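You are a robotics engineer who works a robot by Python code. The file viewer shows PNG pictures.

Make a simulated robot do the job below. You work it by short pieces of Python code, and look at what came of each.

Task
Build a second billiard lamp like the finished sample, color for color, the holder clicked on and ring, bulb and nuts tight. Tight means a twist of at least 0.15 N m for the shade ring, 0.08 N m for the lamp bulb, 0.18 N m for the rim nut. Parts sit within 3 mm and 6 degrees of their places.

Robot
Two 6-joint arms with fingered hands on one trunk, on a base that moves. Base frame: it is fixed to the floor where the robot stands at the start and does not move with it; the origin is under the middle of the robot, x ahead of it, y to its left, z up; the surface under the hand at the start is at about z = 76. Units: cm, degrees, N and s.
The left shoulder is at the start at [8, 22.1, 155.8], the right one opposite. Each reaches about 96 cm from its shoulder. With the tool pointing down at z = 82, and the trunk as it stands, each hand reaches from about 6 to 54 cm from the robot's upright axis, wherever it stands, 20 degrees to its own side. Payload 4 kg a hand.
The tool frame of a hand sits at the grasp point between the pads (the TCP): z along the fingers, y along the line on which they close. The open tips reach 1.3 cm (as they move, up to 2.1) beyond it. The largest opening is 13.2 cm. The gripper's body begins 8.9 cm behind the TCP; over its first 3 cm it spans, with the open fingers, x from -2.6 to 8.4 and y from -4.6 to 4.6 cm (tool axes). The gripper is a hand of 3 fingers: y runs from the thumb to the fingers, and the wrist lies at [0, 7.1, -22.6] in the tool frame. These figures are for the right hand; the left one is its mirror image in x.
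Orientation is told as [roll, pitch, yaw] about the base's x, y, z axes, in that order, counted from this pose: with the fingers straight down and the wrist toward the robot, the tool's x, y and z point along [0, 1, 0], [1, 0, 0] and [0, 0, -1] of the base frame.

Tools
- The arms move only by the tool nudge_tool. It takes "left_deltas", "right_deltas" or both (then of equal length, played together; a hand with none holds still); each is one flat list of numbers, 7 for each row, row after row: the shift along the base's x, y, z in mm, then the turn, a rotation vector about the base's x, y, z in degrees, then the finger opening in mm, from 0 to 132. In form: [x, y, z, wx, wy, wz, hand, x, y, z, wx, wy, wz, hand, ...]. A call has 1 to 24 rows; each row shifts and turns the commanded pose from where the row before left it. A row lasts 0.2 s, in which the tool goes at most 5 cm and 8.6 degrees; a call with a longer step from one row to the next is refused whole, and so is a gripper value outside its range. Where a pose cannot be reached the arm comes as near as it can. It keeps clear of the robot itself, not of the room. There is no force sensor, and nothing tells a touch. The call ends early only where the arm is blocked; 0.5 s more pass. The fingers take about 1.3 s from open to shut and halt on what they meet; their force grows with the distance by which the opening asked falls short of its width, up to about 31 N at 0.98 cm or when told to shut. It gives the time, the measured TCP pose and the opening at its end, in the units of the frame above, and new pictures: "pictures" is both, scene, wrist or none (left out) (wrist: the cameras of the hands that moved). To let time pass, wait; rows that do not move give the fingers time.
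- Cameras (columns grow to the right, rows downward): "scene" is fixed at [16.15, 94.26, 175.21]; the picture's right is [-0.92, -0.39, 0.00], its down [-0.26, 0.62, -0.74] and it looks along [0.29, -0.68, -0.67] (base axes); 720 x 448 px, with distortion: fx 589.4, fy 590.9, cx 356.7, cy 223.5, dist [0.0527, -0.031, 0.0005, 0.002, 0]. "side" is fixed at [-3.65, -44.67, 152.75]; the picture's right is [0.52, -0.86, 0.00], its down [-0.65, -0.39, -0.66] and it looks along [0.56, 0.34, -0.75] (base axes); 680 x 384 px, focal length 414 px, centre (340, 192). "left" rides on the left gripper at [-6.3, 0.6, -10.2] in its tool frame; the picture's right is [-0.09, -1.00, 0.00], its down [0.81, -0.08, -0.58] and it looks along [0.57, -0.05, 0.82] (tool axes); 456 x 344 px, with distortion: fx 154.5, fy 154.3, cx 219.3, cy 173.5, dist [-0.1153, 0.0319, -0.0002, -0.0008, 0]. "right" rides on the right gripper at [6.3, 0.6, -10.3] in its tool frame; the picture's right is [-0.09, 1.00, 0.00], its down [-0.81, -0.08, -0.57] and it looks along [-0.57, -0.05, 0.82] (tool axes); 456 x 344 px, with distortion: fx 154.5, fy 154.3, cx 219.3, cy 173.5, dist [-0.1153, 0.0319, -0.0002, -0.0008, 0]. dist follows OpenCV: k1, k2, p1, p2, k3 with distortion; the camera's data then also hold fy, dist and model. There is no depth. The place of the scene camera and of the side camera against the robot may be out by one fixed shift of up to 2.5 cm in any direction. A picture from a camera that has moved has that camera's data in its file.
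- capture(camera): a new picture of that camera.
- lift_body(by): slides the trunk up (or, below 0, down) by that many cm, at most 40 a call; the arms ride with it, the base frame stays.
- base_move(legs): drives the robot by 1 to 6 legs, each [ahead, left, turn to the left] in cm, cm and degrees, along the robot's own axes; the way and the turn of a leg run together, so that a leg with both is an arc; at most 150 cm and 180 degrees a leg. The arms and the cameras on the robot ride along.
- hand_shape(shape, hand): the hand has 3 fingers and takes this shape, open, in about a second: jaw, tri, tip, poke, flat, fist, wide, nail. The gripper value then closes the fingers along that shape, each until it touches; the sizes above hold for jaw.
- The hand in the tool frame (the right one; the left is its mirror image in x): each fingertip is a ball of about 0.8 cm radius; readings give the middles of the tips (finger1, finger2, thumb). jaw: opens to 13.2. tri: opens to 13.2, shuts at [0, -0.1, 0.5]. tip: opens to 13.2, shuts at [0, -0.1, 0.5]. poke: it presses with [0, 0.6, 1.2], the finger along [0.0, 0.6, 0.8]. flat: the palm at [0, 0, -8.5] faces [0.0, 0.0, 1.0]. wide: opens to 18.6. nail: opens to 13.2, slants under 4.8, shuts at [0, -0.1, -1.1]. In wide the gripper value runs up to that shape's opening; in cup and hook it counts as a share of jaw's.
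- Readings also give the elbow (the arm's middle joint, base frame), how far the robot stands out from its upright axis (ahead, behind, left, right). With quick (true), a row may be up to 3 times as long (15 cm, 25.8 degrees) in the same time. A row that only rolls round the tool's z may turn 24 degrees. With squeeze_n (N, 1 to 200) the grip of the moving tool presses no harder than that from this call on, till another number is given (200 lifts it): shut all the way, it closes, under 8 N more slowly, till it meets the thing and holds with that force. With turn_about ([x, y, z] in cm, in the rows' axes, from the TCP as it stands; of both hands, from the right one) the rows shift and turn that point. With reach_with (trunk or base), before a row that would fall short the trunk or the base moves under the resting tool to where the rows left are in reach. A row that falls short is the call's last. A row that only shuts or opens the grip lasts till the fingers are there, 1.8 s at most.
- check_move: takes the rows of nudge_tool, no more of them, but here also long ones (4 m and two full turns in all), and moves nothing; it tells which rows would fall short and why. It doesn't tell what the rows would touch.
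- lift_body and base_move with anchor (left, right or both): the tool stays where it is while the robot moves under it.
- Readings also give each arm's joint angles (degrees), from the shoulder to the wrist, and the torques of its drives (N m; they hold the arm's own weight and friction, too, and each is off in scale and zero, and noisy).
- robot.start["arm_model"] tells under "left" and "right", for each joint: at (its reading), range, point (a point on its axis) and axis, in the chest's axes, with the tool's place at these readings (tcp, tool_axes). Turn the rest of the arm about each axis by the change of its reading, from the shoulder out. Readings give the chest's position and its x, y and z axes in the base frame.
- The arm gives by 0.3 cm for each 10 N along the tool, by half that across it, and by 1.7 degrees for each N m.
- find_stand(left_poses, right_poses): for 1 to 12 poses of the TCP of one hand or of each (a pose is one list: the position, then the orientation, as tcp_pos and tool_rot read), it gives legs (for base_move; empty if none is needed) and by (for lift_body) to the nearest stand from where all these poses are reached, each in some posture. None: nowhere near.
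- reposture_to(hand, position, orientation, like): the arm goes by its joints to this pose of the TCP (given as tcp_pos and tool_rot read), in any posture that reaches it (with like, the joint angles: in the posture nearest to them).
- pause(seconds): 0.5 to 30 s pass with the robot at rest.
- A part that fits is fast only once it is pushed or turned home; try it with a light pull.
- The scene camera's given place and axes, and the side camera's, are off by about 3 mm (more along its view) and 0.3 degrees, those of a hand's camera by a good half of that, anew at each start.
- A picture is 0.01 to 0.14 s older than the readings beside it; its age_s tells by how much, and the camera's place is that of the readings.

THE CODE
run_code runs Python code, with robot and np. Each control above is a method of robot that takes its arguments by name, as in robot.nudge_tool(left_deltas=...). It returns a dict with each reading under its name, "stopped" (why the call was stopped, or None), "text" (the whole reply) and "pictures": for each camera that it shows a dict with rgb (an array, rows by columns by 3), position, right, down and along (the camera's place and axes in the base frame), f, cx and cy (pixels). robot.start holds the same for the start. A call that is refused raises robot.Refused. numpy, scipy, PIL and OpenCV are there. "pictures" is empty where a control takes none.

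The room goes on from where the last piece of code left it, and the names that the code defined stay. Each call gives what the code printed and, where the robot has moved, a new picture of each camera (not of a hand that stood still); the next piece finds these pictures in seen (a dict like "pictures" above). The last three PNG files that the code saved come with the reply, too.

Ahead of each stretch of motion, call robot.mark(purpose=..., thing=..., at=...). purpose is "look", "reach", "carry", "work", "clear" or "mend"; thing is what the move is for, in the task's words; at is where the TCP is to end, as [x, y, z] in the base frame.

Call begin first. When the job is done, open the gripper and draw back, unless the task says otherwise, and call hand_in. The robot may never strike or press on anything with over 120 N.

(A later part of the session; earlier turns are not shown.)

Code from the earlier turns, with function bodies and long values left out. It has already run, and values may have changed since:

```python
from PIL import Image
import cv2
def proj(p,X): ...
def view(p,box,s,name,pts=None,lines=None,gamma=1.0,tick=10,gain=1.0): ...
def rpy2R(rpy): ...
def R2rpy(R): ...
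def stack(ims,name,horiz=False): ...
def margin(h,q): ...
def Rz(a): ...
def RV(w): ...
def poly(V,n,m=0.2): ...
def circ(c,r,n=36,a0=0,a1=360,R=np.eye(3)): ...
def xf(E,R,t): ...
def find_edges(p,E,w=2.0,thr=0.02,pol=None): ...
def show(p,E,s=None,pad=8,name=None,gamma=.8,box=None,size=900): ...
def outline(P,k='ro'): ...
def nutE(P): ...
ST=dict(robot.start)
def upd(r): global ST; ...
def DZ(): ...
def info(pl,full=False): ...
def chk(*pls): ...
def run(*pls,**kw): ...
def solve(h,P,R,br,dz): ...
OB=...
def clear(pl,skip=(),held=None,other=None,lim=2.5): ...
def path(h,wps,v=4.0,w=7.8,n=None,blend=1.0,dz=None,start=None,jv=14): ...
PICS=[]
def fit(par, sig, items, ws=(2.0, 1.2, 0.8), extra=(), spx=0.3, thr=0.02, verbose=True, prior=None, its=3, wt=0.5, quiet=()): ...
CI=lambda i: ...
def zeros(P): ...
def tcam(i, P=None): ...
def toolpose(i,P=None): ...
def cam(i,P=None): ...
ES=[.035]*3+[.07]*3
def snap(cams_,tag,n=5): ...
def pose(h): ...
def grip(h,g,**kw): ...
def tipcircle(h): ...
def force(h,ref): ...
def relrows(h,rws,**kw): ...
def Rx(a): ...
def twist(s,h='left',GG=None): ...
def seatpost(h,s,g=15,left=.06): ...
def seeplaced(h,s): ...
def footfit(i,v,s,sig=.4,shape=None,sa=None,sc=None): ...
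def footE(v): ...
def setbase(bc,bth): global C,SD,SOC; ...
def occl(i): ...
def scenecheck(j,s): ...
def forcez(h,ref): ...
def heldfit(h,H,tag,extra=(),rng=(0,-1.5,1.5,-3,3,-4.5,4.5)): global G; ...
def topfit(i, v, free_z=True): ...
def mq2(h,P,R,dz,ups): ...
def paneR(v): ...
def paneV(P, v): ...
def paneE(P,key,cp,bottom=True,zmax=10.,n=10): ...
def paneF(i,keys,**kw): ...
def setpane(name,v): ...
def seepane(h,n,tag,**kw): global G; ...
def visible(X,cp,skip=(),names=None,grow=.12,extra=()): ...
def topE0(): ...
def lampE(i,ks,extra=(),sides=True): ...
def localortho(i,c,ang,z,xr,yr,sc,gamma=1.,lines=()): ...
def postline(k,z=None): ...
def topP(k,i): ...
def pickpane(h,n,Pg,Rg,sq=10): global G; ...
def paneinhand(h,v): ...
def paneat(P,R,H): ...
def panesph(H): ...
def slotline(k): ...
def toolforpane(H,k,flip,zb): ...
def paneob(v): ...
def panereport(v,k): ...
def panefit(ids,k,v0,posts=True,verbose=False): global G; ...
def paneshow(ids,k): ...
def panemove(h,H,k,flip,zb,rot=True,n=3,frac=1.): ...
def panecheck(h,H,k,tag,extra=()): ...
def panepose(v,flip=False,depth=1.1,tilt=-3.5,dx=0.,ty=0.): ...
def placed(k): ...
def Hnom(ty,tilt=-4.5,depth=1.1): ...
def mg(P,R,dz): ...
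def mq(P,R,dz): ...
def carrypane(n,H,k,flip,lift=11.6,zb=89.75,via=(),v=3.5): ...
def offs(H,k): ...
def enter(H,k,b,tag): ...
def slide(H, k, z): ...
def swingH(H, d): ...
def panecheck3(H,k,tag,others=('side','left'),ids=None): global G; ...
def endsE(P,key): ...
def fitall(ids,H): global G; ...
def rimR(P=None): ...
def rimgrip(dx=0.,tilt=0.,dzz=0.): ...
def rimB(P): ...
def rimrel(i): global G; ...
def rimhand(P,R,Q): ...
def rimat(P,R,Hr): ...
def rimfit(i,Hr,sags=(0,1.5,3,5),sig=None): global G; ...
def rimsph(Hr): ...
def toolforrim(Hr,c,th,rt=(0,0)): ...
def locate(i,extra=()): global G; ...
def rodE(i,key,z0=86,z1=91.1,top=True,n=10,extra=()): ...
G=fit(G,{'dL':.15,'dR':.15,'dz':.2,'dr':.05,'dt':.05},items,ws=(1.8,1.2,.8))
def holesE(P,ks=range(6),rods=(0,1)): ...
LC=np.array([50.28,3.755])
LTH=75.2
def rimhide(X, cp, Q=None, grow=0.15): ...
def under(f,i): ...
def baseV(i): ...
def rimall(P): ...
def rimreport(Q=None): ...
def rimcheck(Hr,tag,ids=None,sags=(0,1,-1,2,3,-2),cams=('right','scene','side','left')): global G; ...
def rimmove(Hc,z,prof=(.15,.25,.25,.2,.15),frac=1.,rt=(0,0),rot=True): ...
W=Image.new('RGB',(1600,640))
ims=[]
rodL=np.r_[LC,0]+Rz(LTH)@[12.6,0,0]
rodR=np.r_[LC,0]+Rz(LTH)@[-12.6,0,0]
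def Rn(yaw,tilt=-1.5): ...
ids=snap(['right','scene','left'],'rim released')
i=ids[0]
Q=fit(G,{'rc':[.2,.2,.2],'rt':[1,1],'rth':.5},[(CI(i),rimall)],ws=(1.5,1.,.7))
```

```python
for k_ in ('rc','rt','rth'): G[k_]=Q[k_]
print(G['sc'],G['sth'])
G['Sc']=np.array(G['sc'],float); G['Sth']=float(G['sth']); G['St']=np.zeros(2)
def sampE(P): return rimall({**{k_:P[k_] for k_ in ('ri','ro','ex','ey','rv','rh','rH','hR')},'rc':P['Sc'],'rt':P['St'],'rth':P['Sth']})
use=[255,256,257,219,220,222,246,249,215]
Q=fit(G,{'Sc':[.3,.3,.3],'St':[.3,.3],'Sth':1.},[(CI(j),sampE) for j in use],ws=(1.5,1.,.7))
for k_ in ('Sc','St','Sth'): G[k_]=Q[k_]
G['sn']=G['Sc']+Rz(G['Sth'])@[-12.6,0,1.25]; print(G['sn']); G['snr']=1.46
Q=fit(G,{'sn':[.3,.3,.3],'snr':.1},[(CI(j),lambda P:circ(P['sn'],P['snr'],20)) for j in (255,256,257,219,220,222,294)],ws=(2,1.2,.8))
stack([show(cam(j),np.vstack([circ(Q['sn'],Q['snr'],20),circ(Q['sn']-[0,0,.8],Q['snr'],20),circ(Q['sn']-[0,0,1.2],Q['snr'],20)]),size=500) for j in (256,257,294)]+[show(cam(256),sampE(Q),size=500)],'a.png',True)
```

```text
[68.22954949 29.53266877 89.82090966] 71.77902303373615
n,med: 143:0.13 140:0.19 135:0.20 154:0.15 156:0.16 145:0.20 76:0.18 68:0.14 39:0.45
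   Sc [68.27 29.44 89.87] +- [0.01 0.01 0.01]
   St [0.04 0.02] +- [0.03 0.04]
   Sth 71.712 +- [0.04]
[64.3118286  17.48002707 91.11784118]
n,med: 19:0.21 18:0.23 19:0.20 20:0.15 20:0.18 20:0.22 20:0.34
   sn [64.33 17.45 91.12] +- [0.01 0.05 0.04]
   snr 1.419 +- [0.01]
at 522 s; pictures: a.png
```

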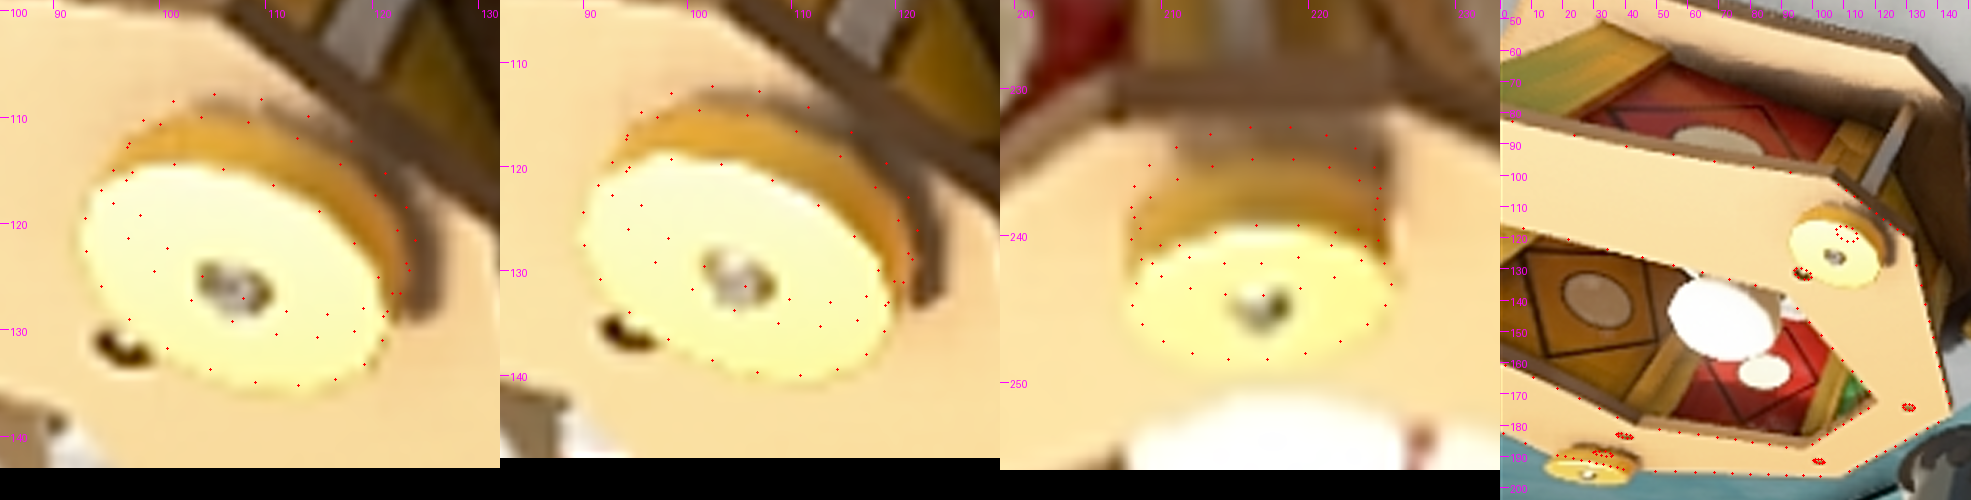

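```python
OB['sample']=('p',np.array([np.r_[G['Sc'][:2],0]+Rz(G['Sth'])@p for p in outline(G)]),89.9)
NC=np.array([0,.19,.45])   # the nut's axis at the height of the fingertips, tool axes
def nutpose(c,yaw,depth,tilt=-1.6):
    R=Rn(yaw,tilt); return np.array(c,float)-[0,0,depth]-R@NC,R
Pg,Rg=nutpose(np.r_[G['n2'][:2],78.07],-108,.17)
plL=path('left',[(Pg+[-2.5,0,14.5],Rg,45,'h',None,[-2,0,2]),(Pg+[0,0,3.2],Rg,45,'c',3)],v=4); info(plL,True)
plR=path('right',[([42,-40,96],140,50,'c',None,[0,0,3])],v=4); info(plR)
clear(plL,other=plR); clear(plR,other=plL)
clear(path('left',[(Pg,Rg,45)],start=(Pg+[0,0,3],Rg,plL['q'][-1],45)))
```

```text
left 38 rows; max step 29.9 mm 7.8 deg min margin 6 max dq 8 end q [   6.   13.    0.   64.  -39.  -65. -100.] max tilt 36
   [32.1 40.2 97.1] [ -0.  -0. 135.] 30 [  50.  -12.    0.  118.   41. -105.   96.]
   [32.3 40.1 97.1] [ -1.  -1. 133.] 30 [  50.  -12.    0.  118.   41. -105.   94.]
   [32.6 39.9 97.1] [ -3.  -2. 128.] 31 [  48.  -13.    0.  118.   40. -106.   90.]
   [33.1 39.6 97.2] [ -6.  -4. 121.] 31 [  46.  -13.    0.  119.   38. -107.   84.]
   [33.7 39.3 97.2] [ -9.  -6. 114.] 32 [  44.  -14.    0.  120.   36. -108.   78.]
   [34.3 39.  97.3] [-11.  -9. 108.] 32 [  42.  -14.    0.  120.   34. -108.   71.]
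   [34.9 38.9 97.3] [-13. -12. 101.] 33 [  40.  -15.    0.  121.   32. -109.   65.]
   [35.5 38.7 97.4] [-14. -15.  95.] 33 [  38.  -15.    0.  121.   29. -109.   58.]
   [36.1 38.6 97.4] [-15. -19.  88.] 34 [  37.  -15.    0.  121.   26. -109.   52.]
   [36.8 38.5 97.4] [-15. -22.  81.] 34 [  35.  -15.    0.  121.   23. -109.   45.]
   [37.4 38.4 97.4] [-15. -25.  74.] 35 [  34.  -16.    0.  121.   20. -109.   38.]
   [38.  38.4 97.4] [-14. -28.  66.] 35 [  32.  -16.    0.  121.   17. -109.   31.]
   [38.6 38.2 97.3] [-12. -31.  58.] 35 [  31.  -15.    0.  121.   13. -109.   25.]
   [39.2 38.1 97.3] [ -9. -33.  50.] 36 [  29.  -15.    0.  120.   10. -109.   18.]
   [39.7 37.9 97.2] [ -6. -35.  41.] 36 [  28.  -15.    0.  120.    6. -109.   11.]
   [40.2 37.7 97.1] [ -3. -36.  31.] 37 [  27.  -14.    0.  119.    3. -109.    4.]
   [40.7 37.5 97. ] [  1. -36.  22.] 37 [  25.  -14.    0.  119.   -1. -109.   -3.]
   [41.1 37.2 96.8] [  4. -35.  13.] 37 [  24.  -13.    0.  118.   -5. -109.  -10.]
   [41.5 36.9 96.7] [  7. -33.   4.] 38 [  23.  -13.    0.  117.   -8. -109.  -17.]
   [41.9 36.6 96.5] [ 10. -31.  -4.] 38 [  22.  -12.    0.  116.  -11. -109.  -24.]
   [42.2 36.3 96.3] [ 12. -29. -13.] 39 [  20.  -11.    0.  115.  -15. -109.  -31.]
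   [42.6 36.  96.2] [ 13. -26. -20.] 39 [  19.  -10.    0.  114.  -18. -109.  -38.]
   [42.9 35.7 96. ] [ 13. -23. -28.] 40 [  18.   -9.    0.  113.  -21. -109.  -45.]
   [43.3 35.4 95.8] [ 13. -20. -35.] 40 [  17.   -7.    0.  112.  -24. -108.  -52.]
   [43.7 35.1 95.7] [ 13. -17. -42.] 40 [  16.   -6.    0.  110.  -26. -107.  -58.]
   [44.2 34.8 95.5] [ 12. -14. -49.] 41 [  14.   -5.    0.  109.  -29. -106.  -65.]
   [44.8 34.5 95.3] [ 10. -12. -56.] 41 [  13.   -3.    0.  107.  -31. -105.  -72.]
   [45.5 34.2 95.1] [  9. -10. -63.] 42 [  12.   -2.    0.  105.  -32. -103.  -78.]
   [46.3 33.9 94.8] [  7.  -8. -70.] 42 [  11.   -1.    0.  103.  -33. -100.  -85.]
   [47.2 33.6 94.5] [  6.  -6. -77.] 43 [ 10.   1.   0. 101. -34. -97. -91.]
   [48.2 33.3 94.1] [  4.  -5. -85.] 43 [  9.   2.   0.  99. -35. -94. -96.]
   [49.2 33.  93.7] [  3.  -4. -92.] 44 [   8.    3.    0.   97.  -35.  -90. -102.]
   [50.3 32.8 93.3] [  2.  -3. -99.] 44 [   7.    4.    0.   95.  -35.  -86. -108.]
   [51.4 32.5 92.4] [   0.   -2. -106.] 45 [   6.    5.    0.   92.  -35.  -82. -111.]
   [52.2 32.4 90.3] [   0.   -2. -108.] 45 [   6.    7.    0.   87.  -35.  -78. -111.]
   [52.9 32.4 87.4] [   0.   -2. -108.] 45 [   6.    8.    0.   80.  -36.  -74. -108.]
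   [53.5 32.4 84.5] [   0.   -2. -108.] 45 [   6.   10.    0.   73.  -37.  -70. -104.]
   [54.  32.4 82.3] [   0.   -2. -108.] 45 [   6.   12.    0.   66.  -38.  -66. -101.]
   [54.2 32.4 81.5] [   0.   -2. -108.] 45 [   6.   13.    0.   64.  -39.  -65. -100.]
right 14 rows; max step 38.4 mm 2.1 deg min margin 8 max dq 7 end q [  25.  -10.    0.  114.  -11.  -65. -164.] max tilt 4
  clear left {'sample': (1.7, 'finger', 38)}
  clear right {}
  clear left {'sample': (-0.6, 'box', 3), 'nut2': (0.9, 'finger', 3), 'nut1': (1.4, 'finger', 3), 'tray': (0.2, 'finger', 3), 'bulb': (2.4, 'finger', 3)}
at 522 s; pictures: none, as the robot has not moved
```

```python
ims=[]
for j,h in ((295,'right'),(258,'right'),(268,'left'),(251,'right'),(238,'right'),(248,'right')):
    st=PICS[j]['st']; P_=np.array(st[h+'_tcp_pos']); R_=rpy2R(st[h+'_tool_rot']); m=-1 if h=='left' else 1
    pts=np.array([[-m*3.2,1,-12],[-m*2.6,0,-8.9],[-m*2.6,0,-11.9],[-m*4.0,0,-11.6],[-m*4.8,1,-12],[0,0,0]])@R_.T+P_
    uv=proj(cam(j),pts); c=uv[2]; r=40
    ims.append(view(cam(j),(c[0]-r,c[1]-r,c[0]+r,c[1]+r),6,None,pts=uv,gamma=.7))
W=Image.new('RGB',(1440,960)); [W.paste(im,(480*(n_%3),480*(n_//3))) for n_,im in enumerate(ims)]; W.save('a.png')
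```

```text
at 522 s; pictures: a.png
```

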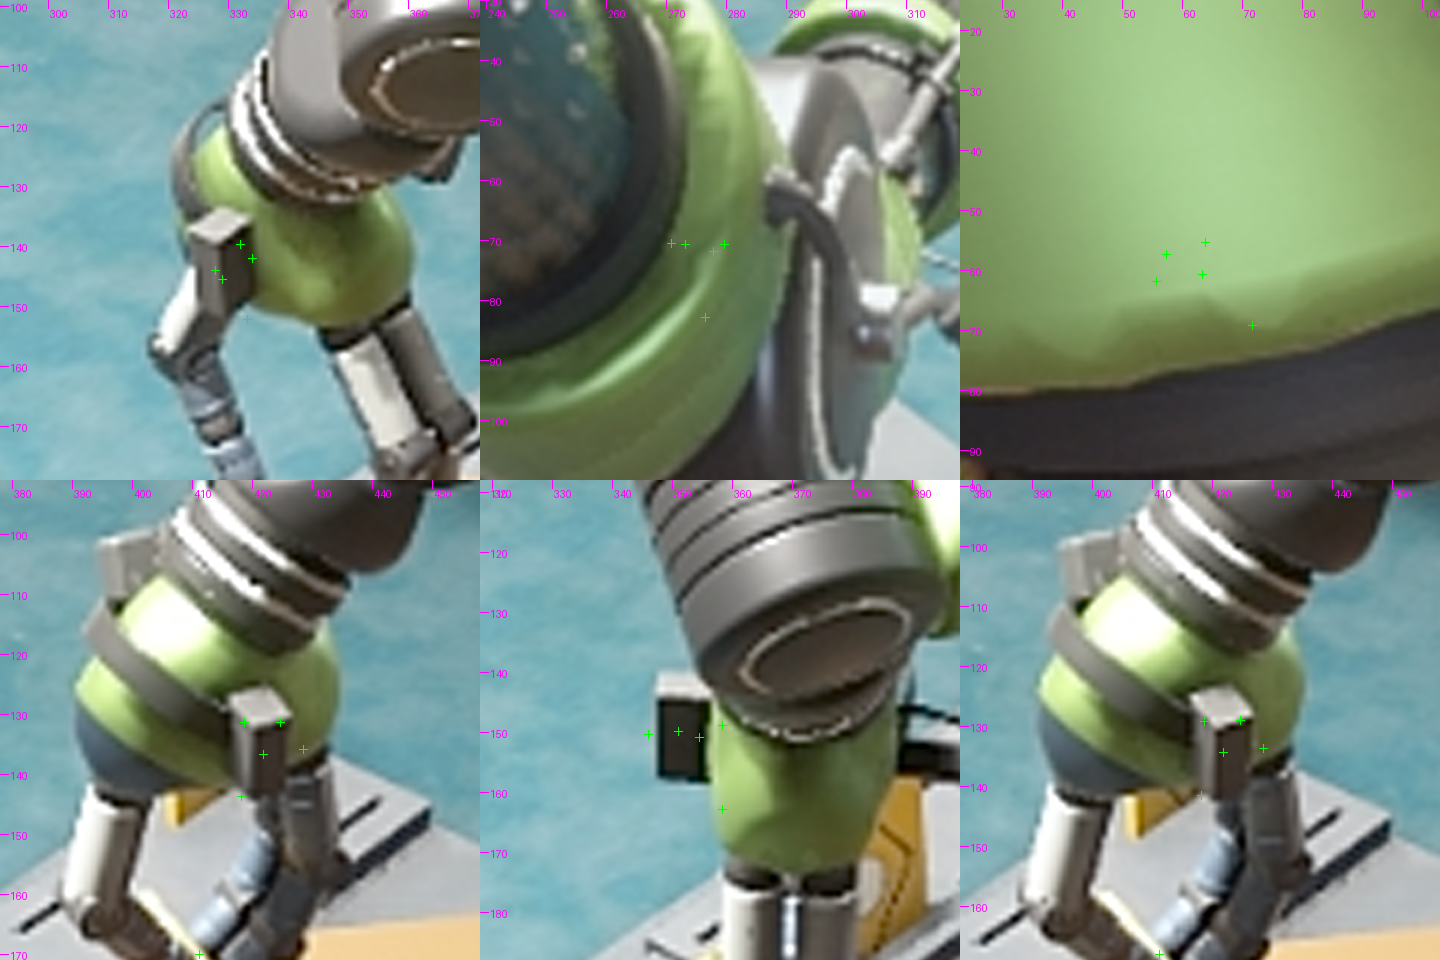

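```python
def nutpose(c,yaw,depth,tilt=-1.6,ty=0.):
    R=rpy2R([0,0,yaw])@RV([0,ty,0])@Rx(tilt); return np.array(c,float)-[0,0,depth]-R@NC,R
for ty in (2.7,-2.7):
    Pg,Rg=nutpose(np.r_[G['n2'][:2],78.05],-108.3,.2,ty=ty); bx=Pg+Rg@[4.55,0,-10.6]; print(ty,((bx-G['Sc'])@Rz(G['Sth'])).round(2))
TY=max((2.7,-2.7),key=lambda t:(((lambda P_,R_:P_+R_@[4.55,0,-10.6])(*nutpose(np.r_[G['n2'][:2],78.05],-108.3,.2,ty=t))-G['Sc'])@Rz(G['Sth']))[1])
Pg,Rg=nutpose(np.r_[G['n2'][:2],78.05],-108.3,.2,ty=TY)
plL=path('left',[(Pg+[-2.5,0,14.5],Rg,45,'h',None,[-2,0,2]),(Pg+[-.3,.1,3.2],Rg,45,'c',3)],v=4); info(plL)
plR=path('right',[([42,-40,96],136,50,'c',None,[0,0,3])],v=3); info(plR)
clear(plL,other=plR); clear(plR,other=plL); chk(plL,plR)
robot.mark(purpose='reach',thing='rim nut',at=[float(x) for x in Pg])
if run(plL,plR):
    i,=snap(['left'],'n2 hover')
    Q=fit(G,{'n2':[.2,.2,.05],'nr':.05},[(CI(i),lambda P:circ(P['n2'],P['nr'],24))],ws=(3,2,1.2))
    stack([show(cam(i),np.vstack([circ(Q['n2'],Q['nr'],24),circ(Q['n2']-[0,0,.8],Q['nr'],24)]),size=700,pad=15),show(cam(i),nutE(G),size=700,pad=25)],'a.png',True)
```

```text
2.7 [-1.28 10.3  -0.78]
-2.7 [-1.28  9.26 -1.2 ]
left 38 rows; max step 29.9 mm 7.8 deg min margin 6 max dq 7 end q [   6.   10.    0.   67.  -38.  -63. -100.] max tilt 36
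right 17 rows; max step 30.8 mm 2.0 deg min margin 13 max dq 6 end q [  24.  -10.    0.  113.  -14.  -66. -159.] max tilt 4
  clear left {'sample': (2.3, 'finger', 38)}
  clear right {}
every row is in reach
left fingertips at the last pose, as now bent (base frame): [[44.6, 32.6, 95.6], [46.1, 34.5, 96.1], [41.9, 36.5, 94.6]]
right fingertips at the last pose, as now bent (base frame): [[38.9, -38.6, 95.4], [40.4, -36.8, 95.4], [44.4, -42.3, 95.6]]
  left at [53.75 32.45 81.55] [2.4, -1.7, -108.0] err [-0.1  -0.1   0.06] [-0.   0.3  0.4] w 4.31
  right at [ 42.19 -39.95  95.9 ] [0.1, 0.1, 136.0] err [ 0.19  0.05 -0.1 ] [-0.1 -0.  -0. ] w 5.13
pics [(297, 'left')]
n,med: 24:0.10
   n2 [54.18 32.24 78.11] +- [0.03 0.02 0.05]
   nr 1.452 +- [0.01]
at 531 s; pictures: scene, right, left, side, a.png
```

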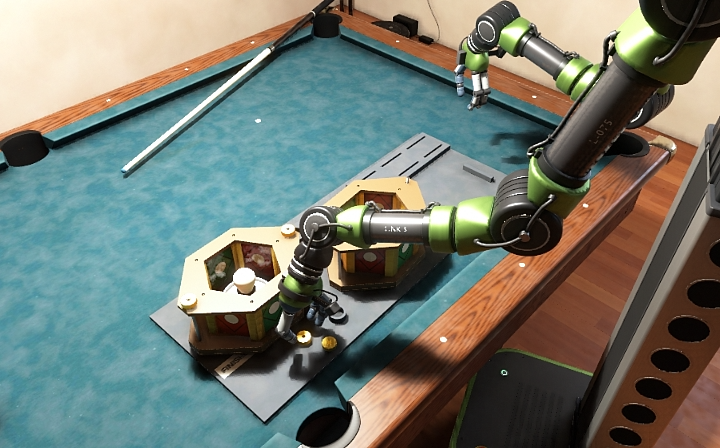

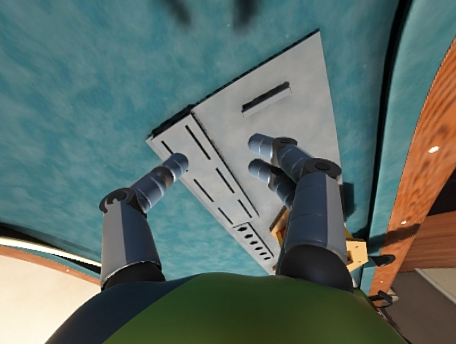

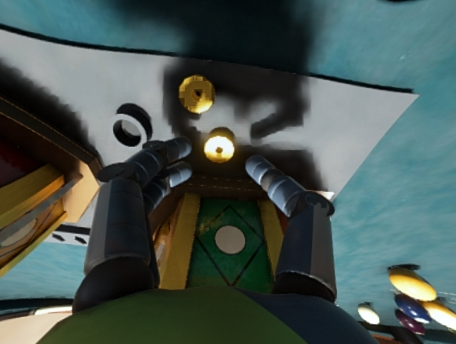

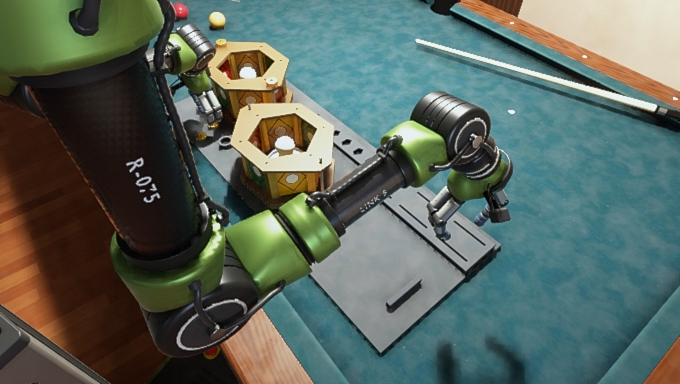

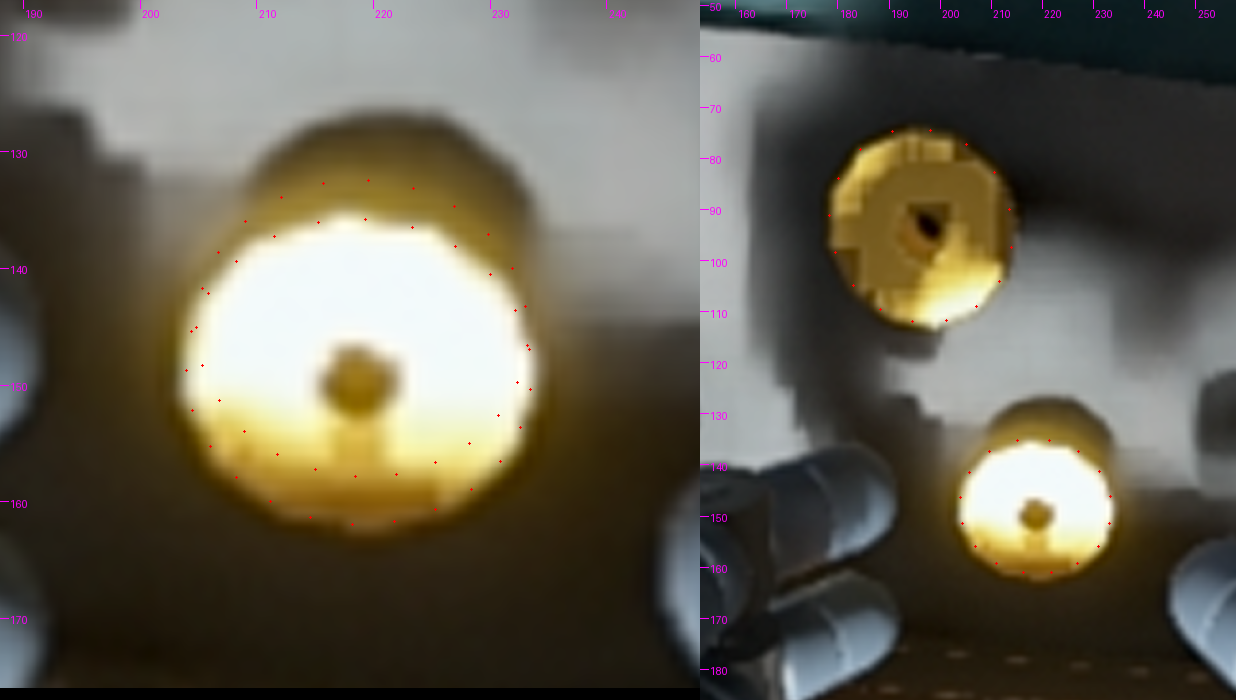

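```python
G['n2']=np.r_[Q['n2'][:2],78.08]; G['nr']=1.455
REFL=dict(ST); Pg,Rg=nutpose(G['n2'],-108.3,.2,ty=TY); P,R=toolpose(297); d=(Pg-P)*10; print(d.round(1))
relrows('left',[[d[0]*f,d[1]*f,d[2]*g,0,0,0,45] for f,g in ((.15,.2),(.3,.32),(.35,.28),(.2,.14),(0,.06))])
def tipsw(h):
    P,R=pose(h); return (np.array(ST[h+'_fingertips'])@R.T+P)
print(tipsw('left').round(2),force('left',REFL),pose('left')[0],Pg.round(2))
i,=snap(['left'],'n2 astride')
def nutfit(i,key,sz=.3,ws=(2,1.2,.8),tilt=None):
    Q=fit(G,{key:[.2,.2,sz]},[(CI(i),lambda P:circ(P[key],P['nr'],24))],ws=ws); P,R=toolpose(i); print('   nut top in tool axes',((Q[key]-P)@R).round(2))
    show(cam(i),circ(Q[key],Q['nr'],24),size=700,pad=25,name='a.png'); return Q[key]
c=nutfit(i,'n2')
```

```text
[  4.5   0.1 -32.2]
[[52.19 30.16 77.94]
 [54.48 29.29 78.12]
 [55.2  35.45 78.02]] F [-1.4  0.4  4. ] M [ 0.02 -0.12  0.03] dtq [-0.36 -0.53 -1.31  0.31  0.18  0.03] [54.24 32.56 78.47] [54.23 32.44 78.32]
pics [(298, 'left')]
n,med: 24:0.17
   n2 [54.15 32.23 78.  ] +- [0.04 0.02 0.06]
   nut top in tool axes [0.01 0.28 0.45]
at 533 s; pictures: scene, left, side, a.png
```

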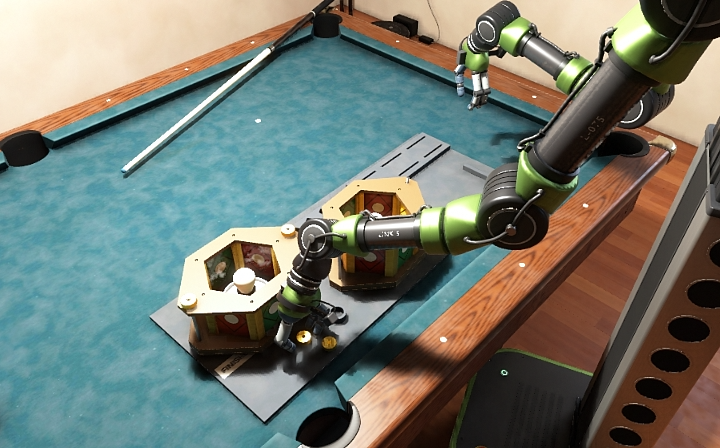

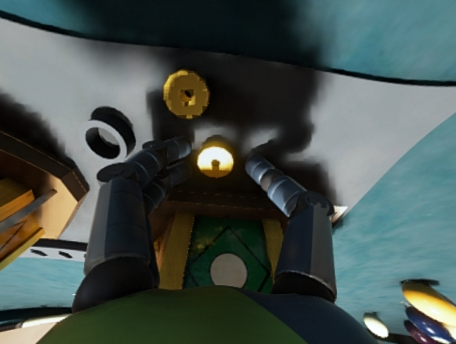

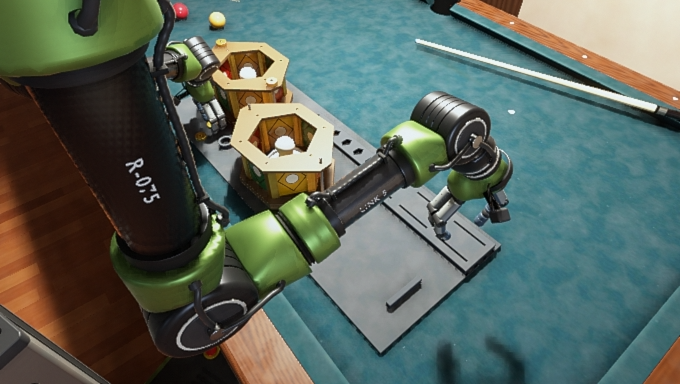

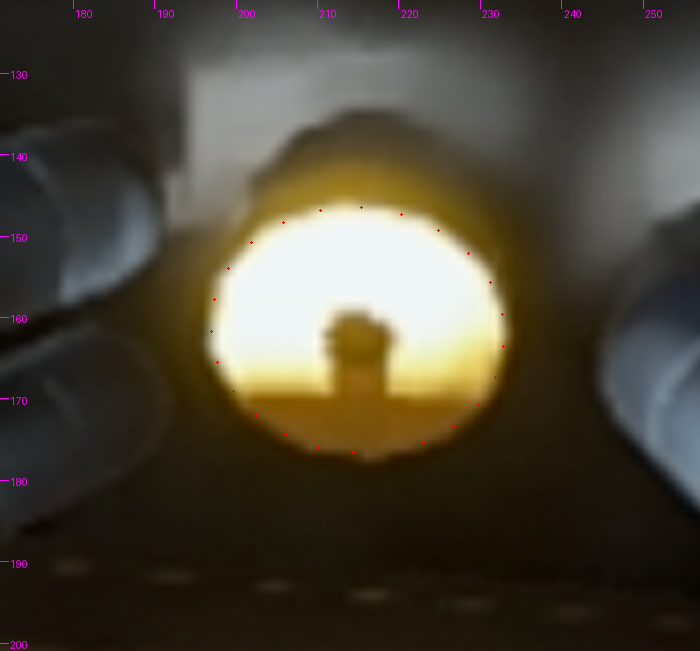

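```python
relrows('left',[[-.1,-.6,-1.6,0,0,0,45]]); print(tipsw('left').round(2),force('left',REFL))
grip('left',0,squeeze_n=9); print(tipsw('left').round(2),force('left',REFL),tipcircle('left'))
i,=snap(['left'],'n2 gripped'); c=nutfit(i,'n2')
```

```text
[[52.19 30.17 77.88]
 [54.48 29.3  78.06]
 [55.2  35.47 77.99]] F [-1.7  1.7  6.7] M [-0.1  -0.22 -0.08] dtq [-1.12 -1.21 -2.74  0.59  0.08  0.08]
  left width 2.2 tips [[-1.19, 1.74, 0.6], [1.18, 1.71, 0.68], [0.01, -2.33, 0.4]] tcp [54.29, 32.52, 78.44] [2.5, -1.4, -108.0]
[[52.64 31.21 77.83]
 [54.91 30.51 77.85]
 [55.03 34.72 77.98]] F [0.2 1.  5.8] M [ 0.01 -0.04 -0.  ] dtq [-0.42 -2.8  -2.24  0.5  -0.11 -0.03] (array([-0.03, -0.13]), 1.4)
pics [(299, 'left')]
n,med: 7:0.44
   n2 [54.2  32.3  78.12] +- [0.1  0.04 0.15]
   nut top in tool axes [-0.01  0.21  0.35]
at 534 s; pictures: scene, left, side, a.png
```

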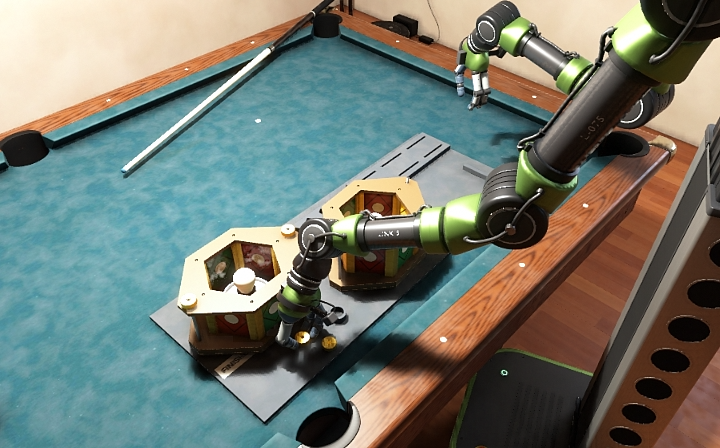

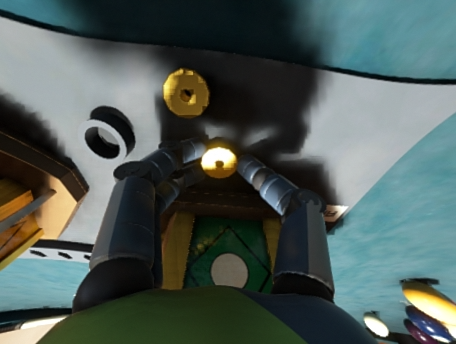

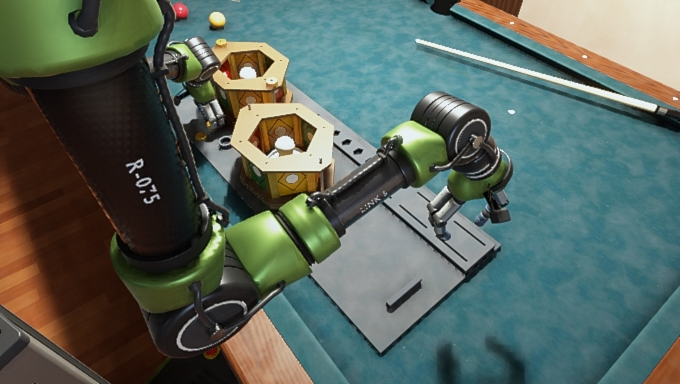

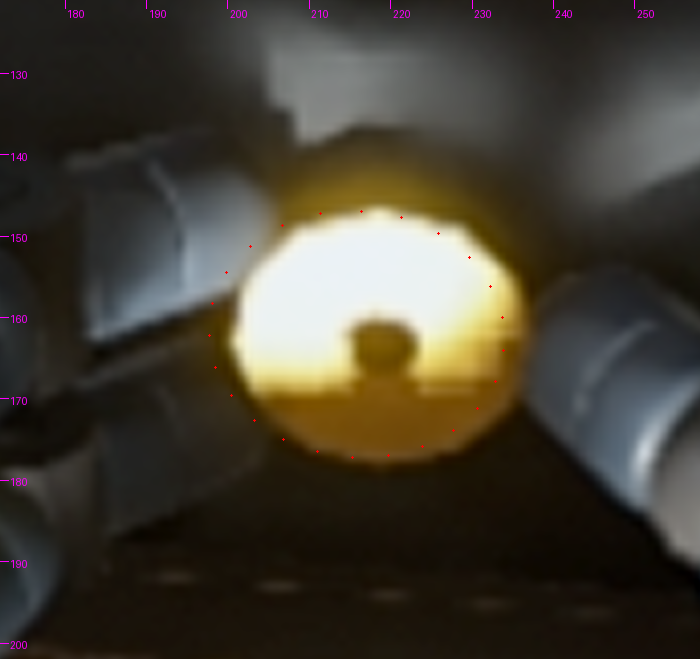

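```python
robot.mark(purpose='carry',thing='rim nut',at=[float(rodR[0]),float(rodR[1]),92.8])
relrows('left',[[0,0,4,0,0,0,0],[-1,.3,7,0,0,0,0],[-2,.7,8,0,0,0,0],[-2,.7,6,0,0,0,0]])
print(ST['left_fingertips'],ST['left_width'],tipcircle('left'))
def nutR(P): return RV([P['qt'][0],P['qt'][1],0])
def gon(c,R,a,r,n=3):
    v=np.array([R@Rz(a+30*k_)@[r,0,0]+c for k_ in range(12)]); return poly(v,n,.2)
def nutin(i,c0=(0,0,.4),show_=True,tilt=3.):
    # the nut in tool axes: top face (12-gon), hole, lower edge of the near side
    global G
    best=None
    for a in (0,7.5,15,22.5):
      for dy in (0,-.15,.15):
        Q=dict(G); Q['qc']=np.array(c0,float)+[0,dy,0]; Q['qt']=np.zeros(2); Q['qa']=float(a)
        f=lambda P:np.vstack([gon(P['qc'],nutR(P),P['qa'],1.49),xf(circ(np.zeros(3),.33,10),nutR(P),P['qc'])])
        Q=fit(Q,{'qc':[.3,.3,.3],'qt':[tilt,tilt],'qa':10.},[(lambda P:tcam(i,P),f)],ws=(2.5,1.5,1.,.7),verbose=False)
        m,nn,ok,bb=find_edges(tcam(i,Q),f(Q),.45); sc_=(np.minimum(bb,.25)*ok).sum()
        if best is None or sc_>best[0]: best=(sc_,Q,f,ok.sum())
    Q=best[1]; print('   nut in tool axes',Q['qc'].round(2),'tilt',Q['qt'].round(1),'phase %.0f'%(Q['qa']%30),'score %.1f n %d'%(best[0],best[3]))
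    if show_: show(tcam(i,Q),np.vstack([best[2](Q),gon(Q['qc']+nutR(Q)@[0,0,.8],nutR(Q),Q['qa'],1.49,1)]),size=700,pad=14,name='a.png',gamma=.8)
    return Q['qc'],nutR(Q),Q['qa']
i,=snap(['left'],'n2 lifted'); Hn=nutin(i)
```

```text
[[-1.24, 1.67, 0.46], [1.13, 1.54, 0.5], [0.03, -2.16, 0.28]] 2.26 (array([-0.15, -0.09]), 1.27)
pics [(300, 'left')]
   nut in tool axes [ 0.06 -0.07  0.43] tilt [1.9 0.4] phase 24 score 7.0 n 28
at 536 s; pictures: scene, left, side, a.png
```

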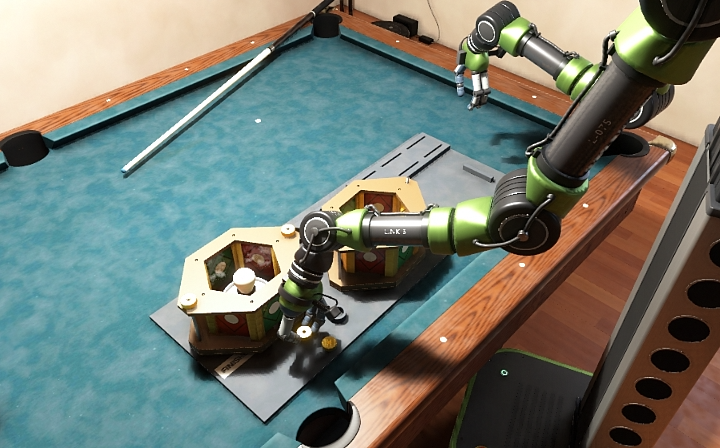

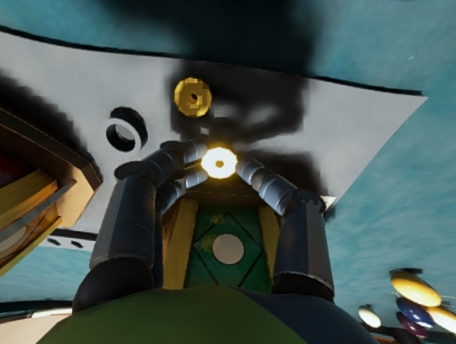

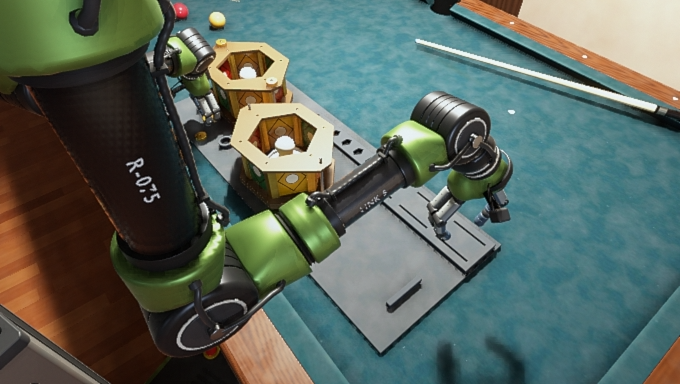

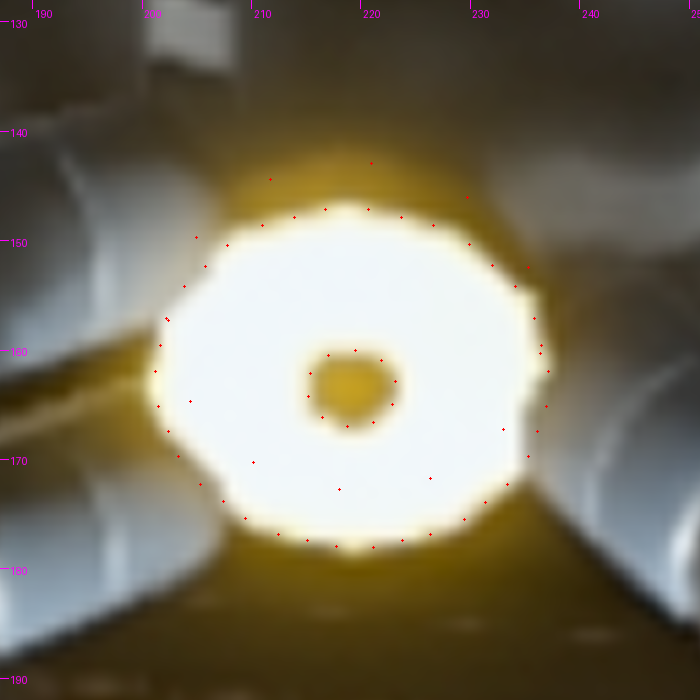

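```python
Rpick=toolpose(299)[1]; ax=Rpick.T@[0,0,1.]; print(ax)
r=upd(robot.lift_body(by=6.6)); print(r.get('stopped'),DZ(),pose('left')[0],ST['trunk travel left (down, up)'])
def toolfornut(c,ax,yaw,top):
    # tool pose that puts the nut's axis upright and its top's middle at top
    R=rpy2R([0,0,yaw]); a=R@ax; rv=np.cross(a,[0,0,1.]); R=RV(np.degrees(rv/np.linalg.norm(rv)*np.arcsin(np.linalg.norm(rv))))@R
    return np.array(top,float)-R@c,R
cN=np.array([.03,-.07,.4]); axN=(ax+np.array([0,ax[1],ax[2]])*.25); axN/=np.linalg.norm(axN)
Pt,Rt=toolfornut(cN,axN,129,[rodR[0],rodR[1],91.43+1.25+.5]); print(Pt,R2rpy(Rt))
print([ (y,int(margin('left',solve('left',*toolfornut(cN,axN,y,[rodR[0],rodR[1],92.6]),0,DZ())))) for y in range(130,-220,-20)])
P,R=pose('left')
pl=path('left',[(P+[-1.5,-1,5],R,0,'c',3),(Pt+[0,0,2.2],Rt,0,'h',4,[0,0,4]),(Pt,Rt,0,'c',1.2)],v=4); info(pl,True); clear(pl,held=[[0,0,1,1.6]])
```

```text
[ 0.0434328   0.02515605 -0.99873959]
None 2.509999999999991 [53.72 32.62 87.2 ] [-83.8, 0.2]
[47.05780027 -8.35276708 93.58035033] [  1.99252182  -1.44197724 128.974923  ]
[(130, 11), (110, 38), (90, 46), (70, 35), (50, 24), (30, 16), (10, 9), (-10, 5), (-30, 4), (-50, 4), (-70, 6), (-90, 10), (-110, 18), (-130, 28), (-150, 40), (-170, 51), (-190, 31), (-210, 2)]
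left 37 rows; max step 21.5 mm 7.7 deg min margin 5 max dq 9 end q [-35.   9.   0.  79.  15. -51. 159.] max tilt 26
   [53.7 32.6 87.2] [   3.   -2. -108.] 0 [  6.  11.   0.  65. -39. -62. -99.]
   [53.5 32.5 87.9] [   3.   -2. -108.] 0 [   6.   10.    0.   67.  -38.  -63. -100.]
   [52.9 32.1 90. ] [   3.   -2. -108.] 0 [   6.    8.    0.   74.  -37.  -67. -102.]
   [52.4 31.2 91.9] [   3.   -2. -105.] 0 [   5.    6.    0.   79.  -36.  -71. -102.]
   [52.3 30.1 92.6] [   5.   -4. -100.] 0 [  4.   6.   0.  81. -35. -75. -96.]
   [52.4 29.  93. ] [  7.  -7. -93.] 0 [  4.   6.   0.  82. -33. -79. -90.]
   [52.5 27.9 93.4] [  8.  -9. -86.] 0 [  3.   6.   0.  83. -31. -83. -83.]
   [52.6 26.8 93.9] [  9. -12. -78.] 0 [  2.   6.   0.  84. -29. -87. -76.]
   [52.7 25.8 94.3] [  9. -14. -71.] 0 [  2.   6.   0.  85. -27. -91. -69.]
   [52.8 24.8 94.7] [ 10. -16. -64.] 0 [  1.   6.   0.  85. -25. -94. -61.]
   [52.9 23.8 95.1] [  9. -18. -56.] 0 [ -0.   6.   0.  86. -22. -98. -54.]
   [53.  22.8 95.5] [  9. -20. -49.] 0 [  -1.    5.    0.   87.  -20. -100.  -46.]
   [53.1 21.8 95.9] [  8. -22. -41.] 0 [  -2.    5.    0.   88.  -16. -103.  -38.]
   [53.1 20.7 96.2] [  6. -24. -33.] 0 [  -3.    5.    0.   88.  -13. -105.  -29.]
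   [53.1 19.6 96.5] [  4. -25. -25.] 0 [  -4.    5.    0.   89.   -9. -107.  -20.]
   [53.  18.5 96.7] [  2. -26. -16.] 0 [  -5.    5.    0.   89.   -5. -108.  -12.]
   [52.9 17.3 97. ] [ -0. -26.  -8.] 0 [  -6.    5.    0.   90.   -0. -109.   -2.]
   [52.7 16.1 97.2] [ -3. -25.   0.] 0 [  -7.    5.    0.   90.    4. -110.    7.]
   [52.4 14.8 97.3] [ -5. -24.   9.] 0 [  -8.    5.    0.   90.    8. -109.   16.]
   [52.1 13.5 97.5] [ -6. -23.  17.] 0 [  -9.    5.    0.   90.   13. -109.   25.]
   [51.7 12.2 97.7] [ -8. -21.  25.] 0 [ -11.    6.    0.   90.   17. -108.   35.]
   [51.2 10.8 97.8] [ -8. -19.  32.] 0 [ -12.    6.    0.   90.   21. -107.   44.]
   [50.7  9.5 97.9] [ -9. -16.  40.] 0 [ -13.    6.    0.   90.   24. -105.   53.]
   [50.2  8.1 98.1] [ -8. -14.  47.] 0 [ -15.    6.    0.   90.   27. -103.   62.]
   [49.7  6.7 98.2] [ -7. -12.  54.] 0 [ -16.    7.    0.   90.   29. -100.   71.]
   [49.2  5.4 98.3] [ -6. -10.  61.] 0 [-18.   7.   0.  90.  31. -97.  80.]
   [48.7  4.1 98.3] [-4. -9. 68.] 0 [-19.   7.   0.  89.  31. -94.  89.]
   [48.3  2.8 98.2] [-2. -8. 75.] 0 [-21.   8.   0.  89.  31. -90.  97.]
   [47.9  1.4 98.1] [-1. -8. 83.] 0 [-23.   8.   0.  88.  31. -86. 106.]
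   [47.6  0.1 97.9] [ 0. -8. 90.] 0 [-24.   8.   0.  88.  30. -82. 114.]
   [47.3 -1.3 97.6] [ 1. -7. 98.] 0 [-26.   8.   0.  87.  28. -77. 123.]
   [47.1 -2.7 97.2] [  1.  -7. 106.] 0 [-28.   8.   0.  86.  25. -73. 131.]
   [47.  -4.3 96.7] [  1.  -6. 113.] 0 [-30.   8.   0.  85.  22. -67. 140.]
   [47.  -6.1 96.3] [  1.  -4. 121.] 0 [-32.   8.   0.  84.  19. -62. 149.]
   [47.  -7.6 95.7] [  2.  -2. 127.] 0 [-34.   8.   0.  83.  16. -57. 157.]
   [47.1 -8.3 94.8] [  2.  -1. 129.] 0 [-35.   8.   0.  81.  14. -53. 160.]
   [47.1 -8.4 93.9] [  2.  -1. 129.] 0 [-35.   9.   0.  79.  15. -52. 159.]
   [47.1 -8.4 93.6] [  2.  -1. 129.] 0 [-35.   9.   0.  79.  15. -51. 159.]
  clear left {'sample': (2.5, 'finger', 0), 'rodR': (-0.5, 'held', 37), 'rim2': (1.1, 'held', 37), 's4pin': (2.3, 'held', 37)}
at 537 s; pictures: scene, right, left, side
```

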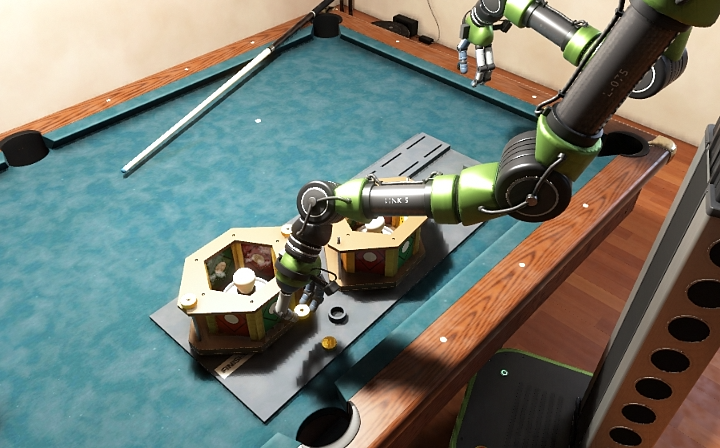

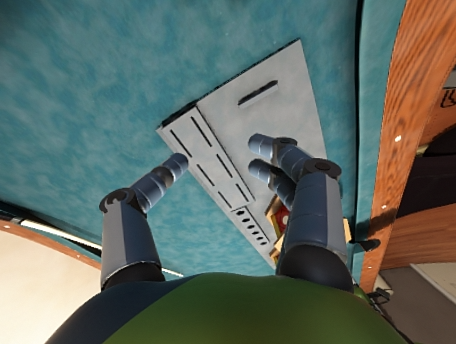

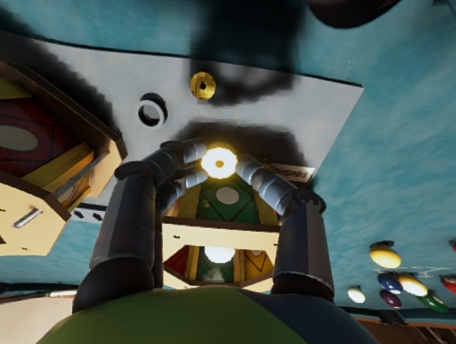

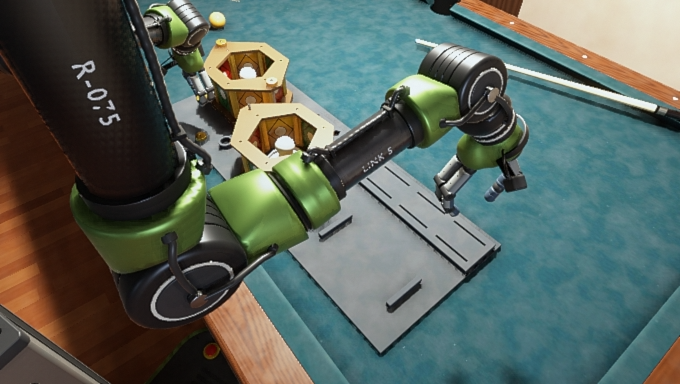

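```python
Pt,Rt=toolfornut(cN,axN,133,[rodR[0],rodR[1],91.43+1.25+.5])
pl=path('left',[(P+[-1.5,-1,5],R,0,'c',3),(Pt+[0,0,2.2],Rt,0,'h',4,[-8,0,3]),(Pt,Rt,0,'c',1.2)],v=4); info(pl); clear(pl,held=[[0,0,1,1.6]]); chk(pl)
def rimV(i,Hn):
    # the rim's edges not hidden by the nut
    p=cam(i); P_,R_=toolpose(i); c=P_+R_@Hn[0]; pts=np.vstack([circ(c,1.75,16)[:,:3],circ(c-[0,0,1.],1.75,16)[:,:3]])
    m=PICS[i]['mask'].astype(np.uint8); cv2.fillPoly(m,[cv2.convexHull(proj(p,pts).astype(np.float32))[:,0].round().astype(np.int32)],1)
    return lambda P:{**cam(i,P),'mask':m>0}
def nutcheck(rod,tag,Hn,tilt=3.):
    global G
    i,=snap(['left'],tag); Hn=nutin(i,Hn[0],tilt=tilt); mc=rimV(i,Hn)
    G=fit(G,{'e%d'%i:ES},[(mc,rimall)],prior=zeros(G),ws=(1.8,1.2,.8),verbose=False); P_,R_=toolpose(i); top=P_+R_@Hn[0]
    print('   e',G['e%d'%i].round(2),'nut top - rod',(top-rod).round(2),'above rim %.2f'%(top[2]-G['rc'][2]),'axis',np.degrees(R_@Hn[1]@[0,0,-1.])[:2].round(1))
    im=Image.open('a.png').copy(); stack([im,show(cam(i),np.vstack([rimall(G),circ(np.r_[rod[:2],91.43],.2,8)]),box=(100,20,360,280),size=700,gamma=.7)],'a.png',True)
    return Hn,top
if run(pl):
    REFL=dict(ST); Hn,top=nutcheck(rodR,'n2 over rodR',Hn)
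```

```text
left 38 rows; max step 21.7 mm 7.6 deg min margin 5 max dq 9 end q [-36.   8.   0.  79.  11. -50. 165.] max tilt 25
  clear left {'sample': (2.5, 'finger', 0), 'rodR': (-0.5, 'held', 38), 'rim2': (1.1, 'held', 38), 's4pin': (2.3, 'held', 38)}
every row is in reach
left fingertips at the last pose, as now bent (base frame): [[44.6, 7.4, 97.2], [42.7, 8.8, 96.9], [41.3, 5.2, 96.5]]
  left at [47.1  -8.39 93.79] [1.9, -1.5, 132.9] err [ 0.05 -0.04  0.21] [ 0.1 -0.  -0.1] w 2.19
pics [(301, 'left')]
   nut in tool axes [-0.24 -0.09  0.42] tilt [0.5 2.8] phase 2 score 6.1 n 26
   e [ 0.07  0.01 -0.02 -0.03 -0.02 -0.04] nut top - rod [ 0.23  0.13 93.32] above rim 3.39 axis [4.1 2.5]
at 547 s; pictures: scene, left, side, a.png
```

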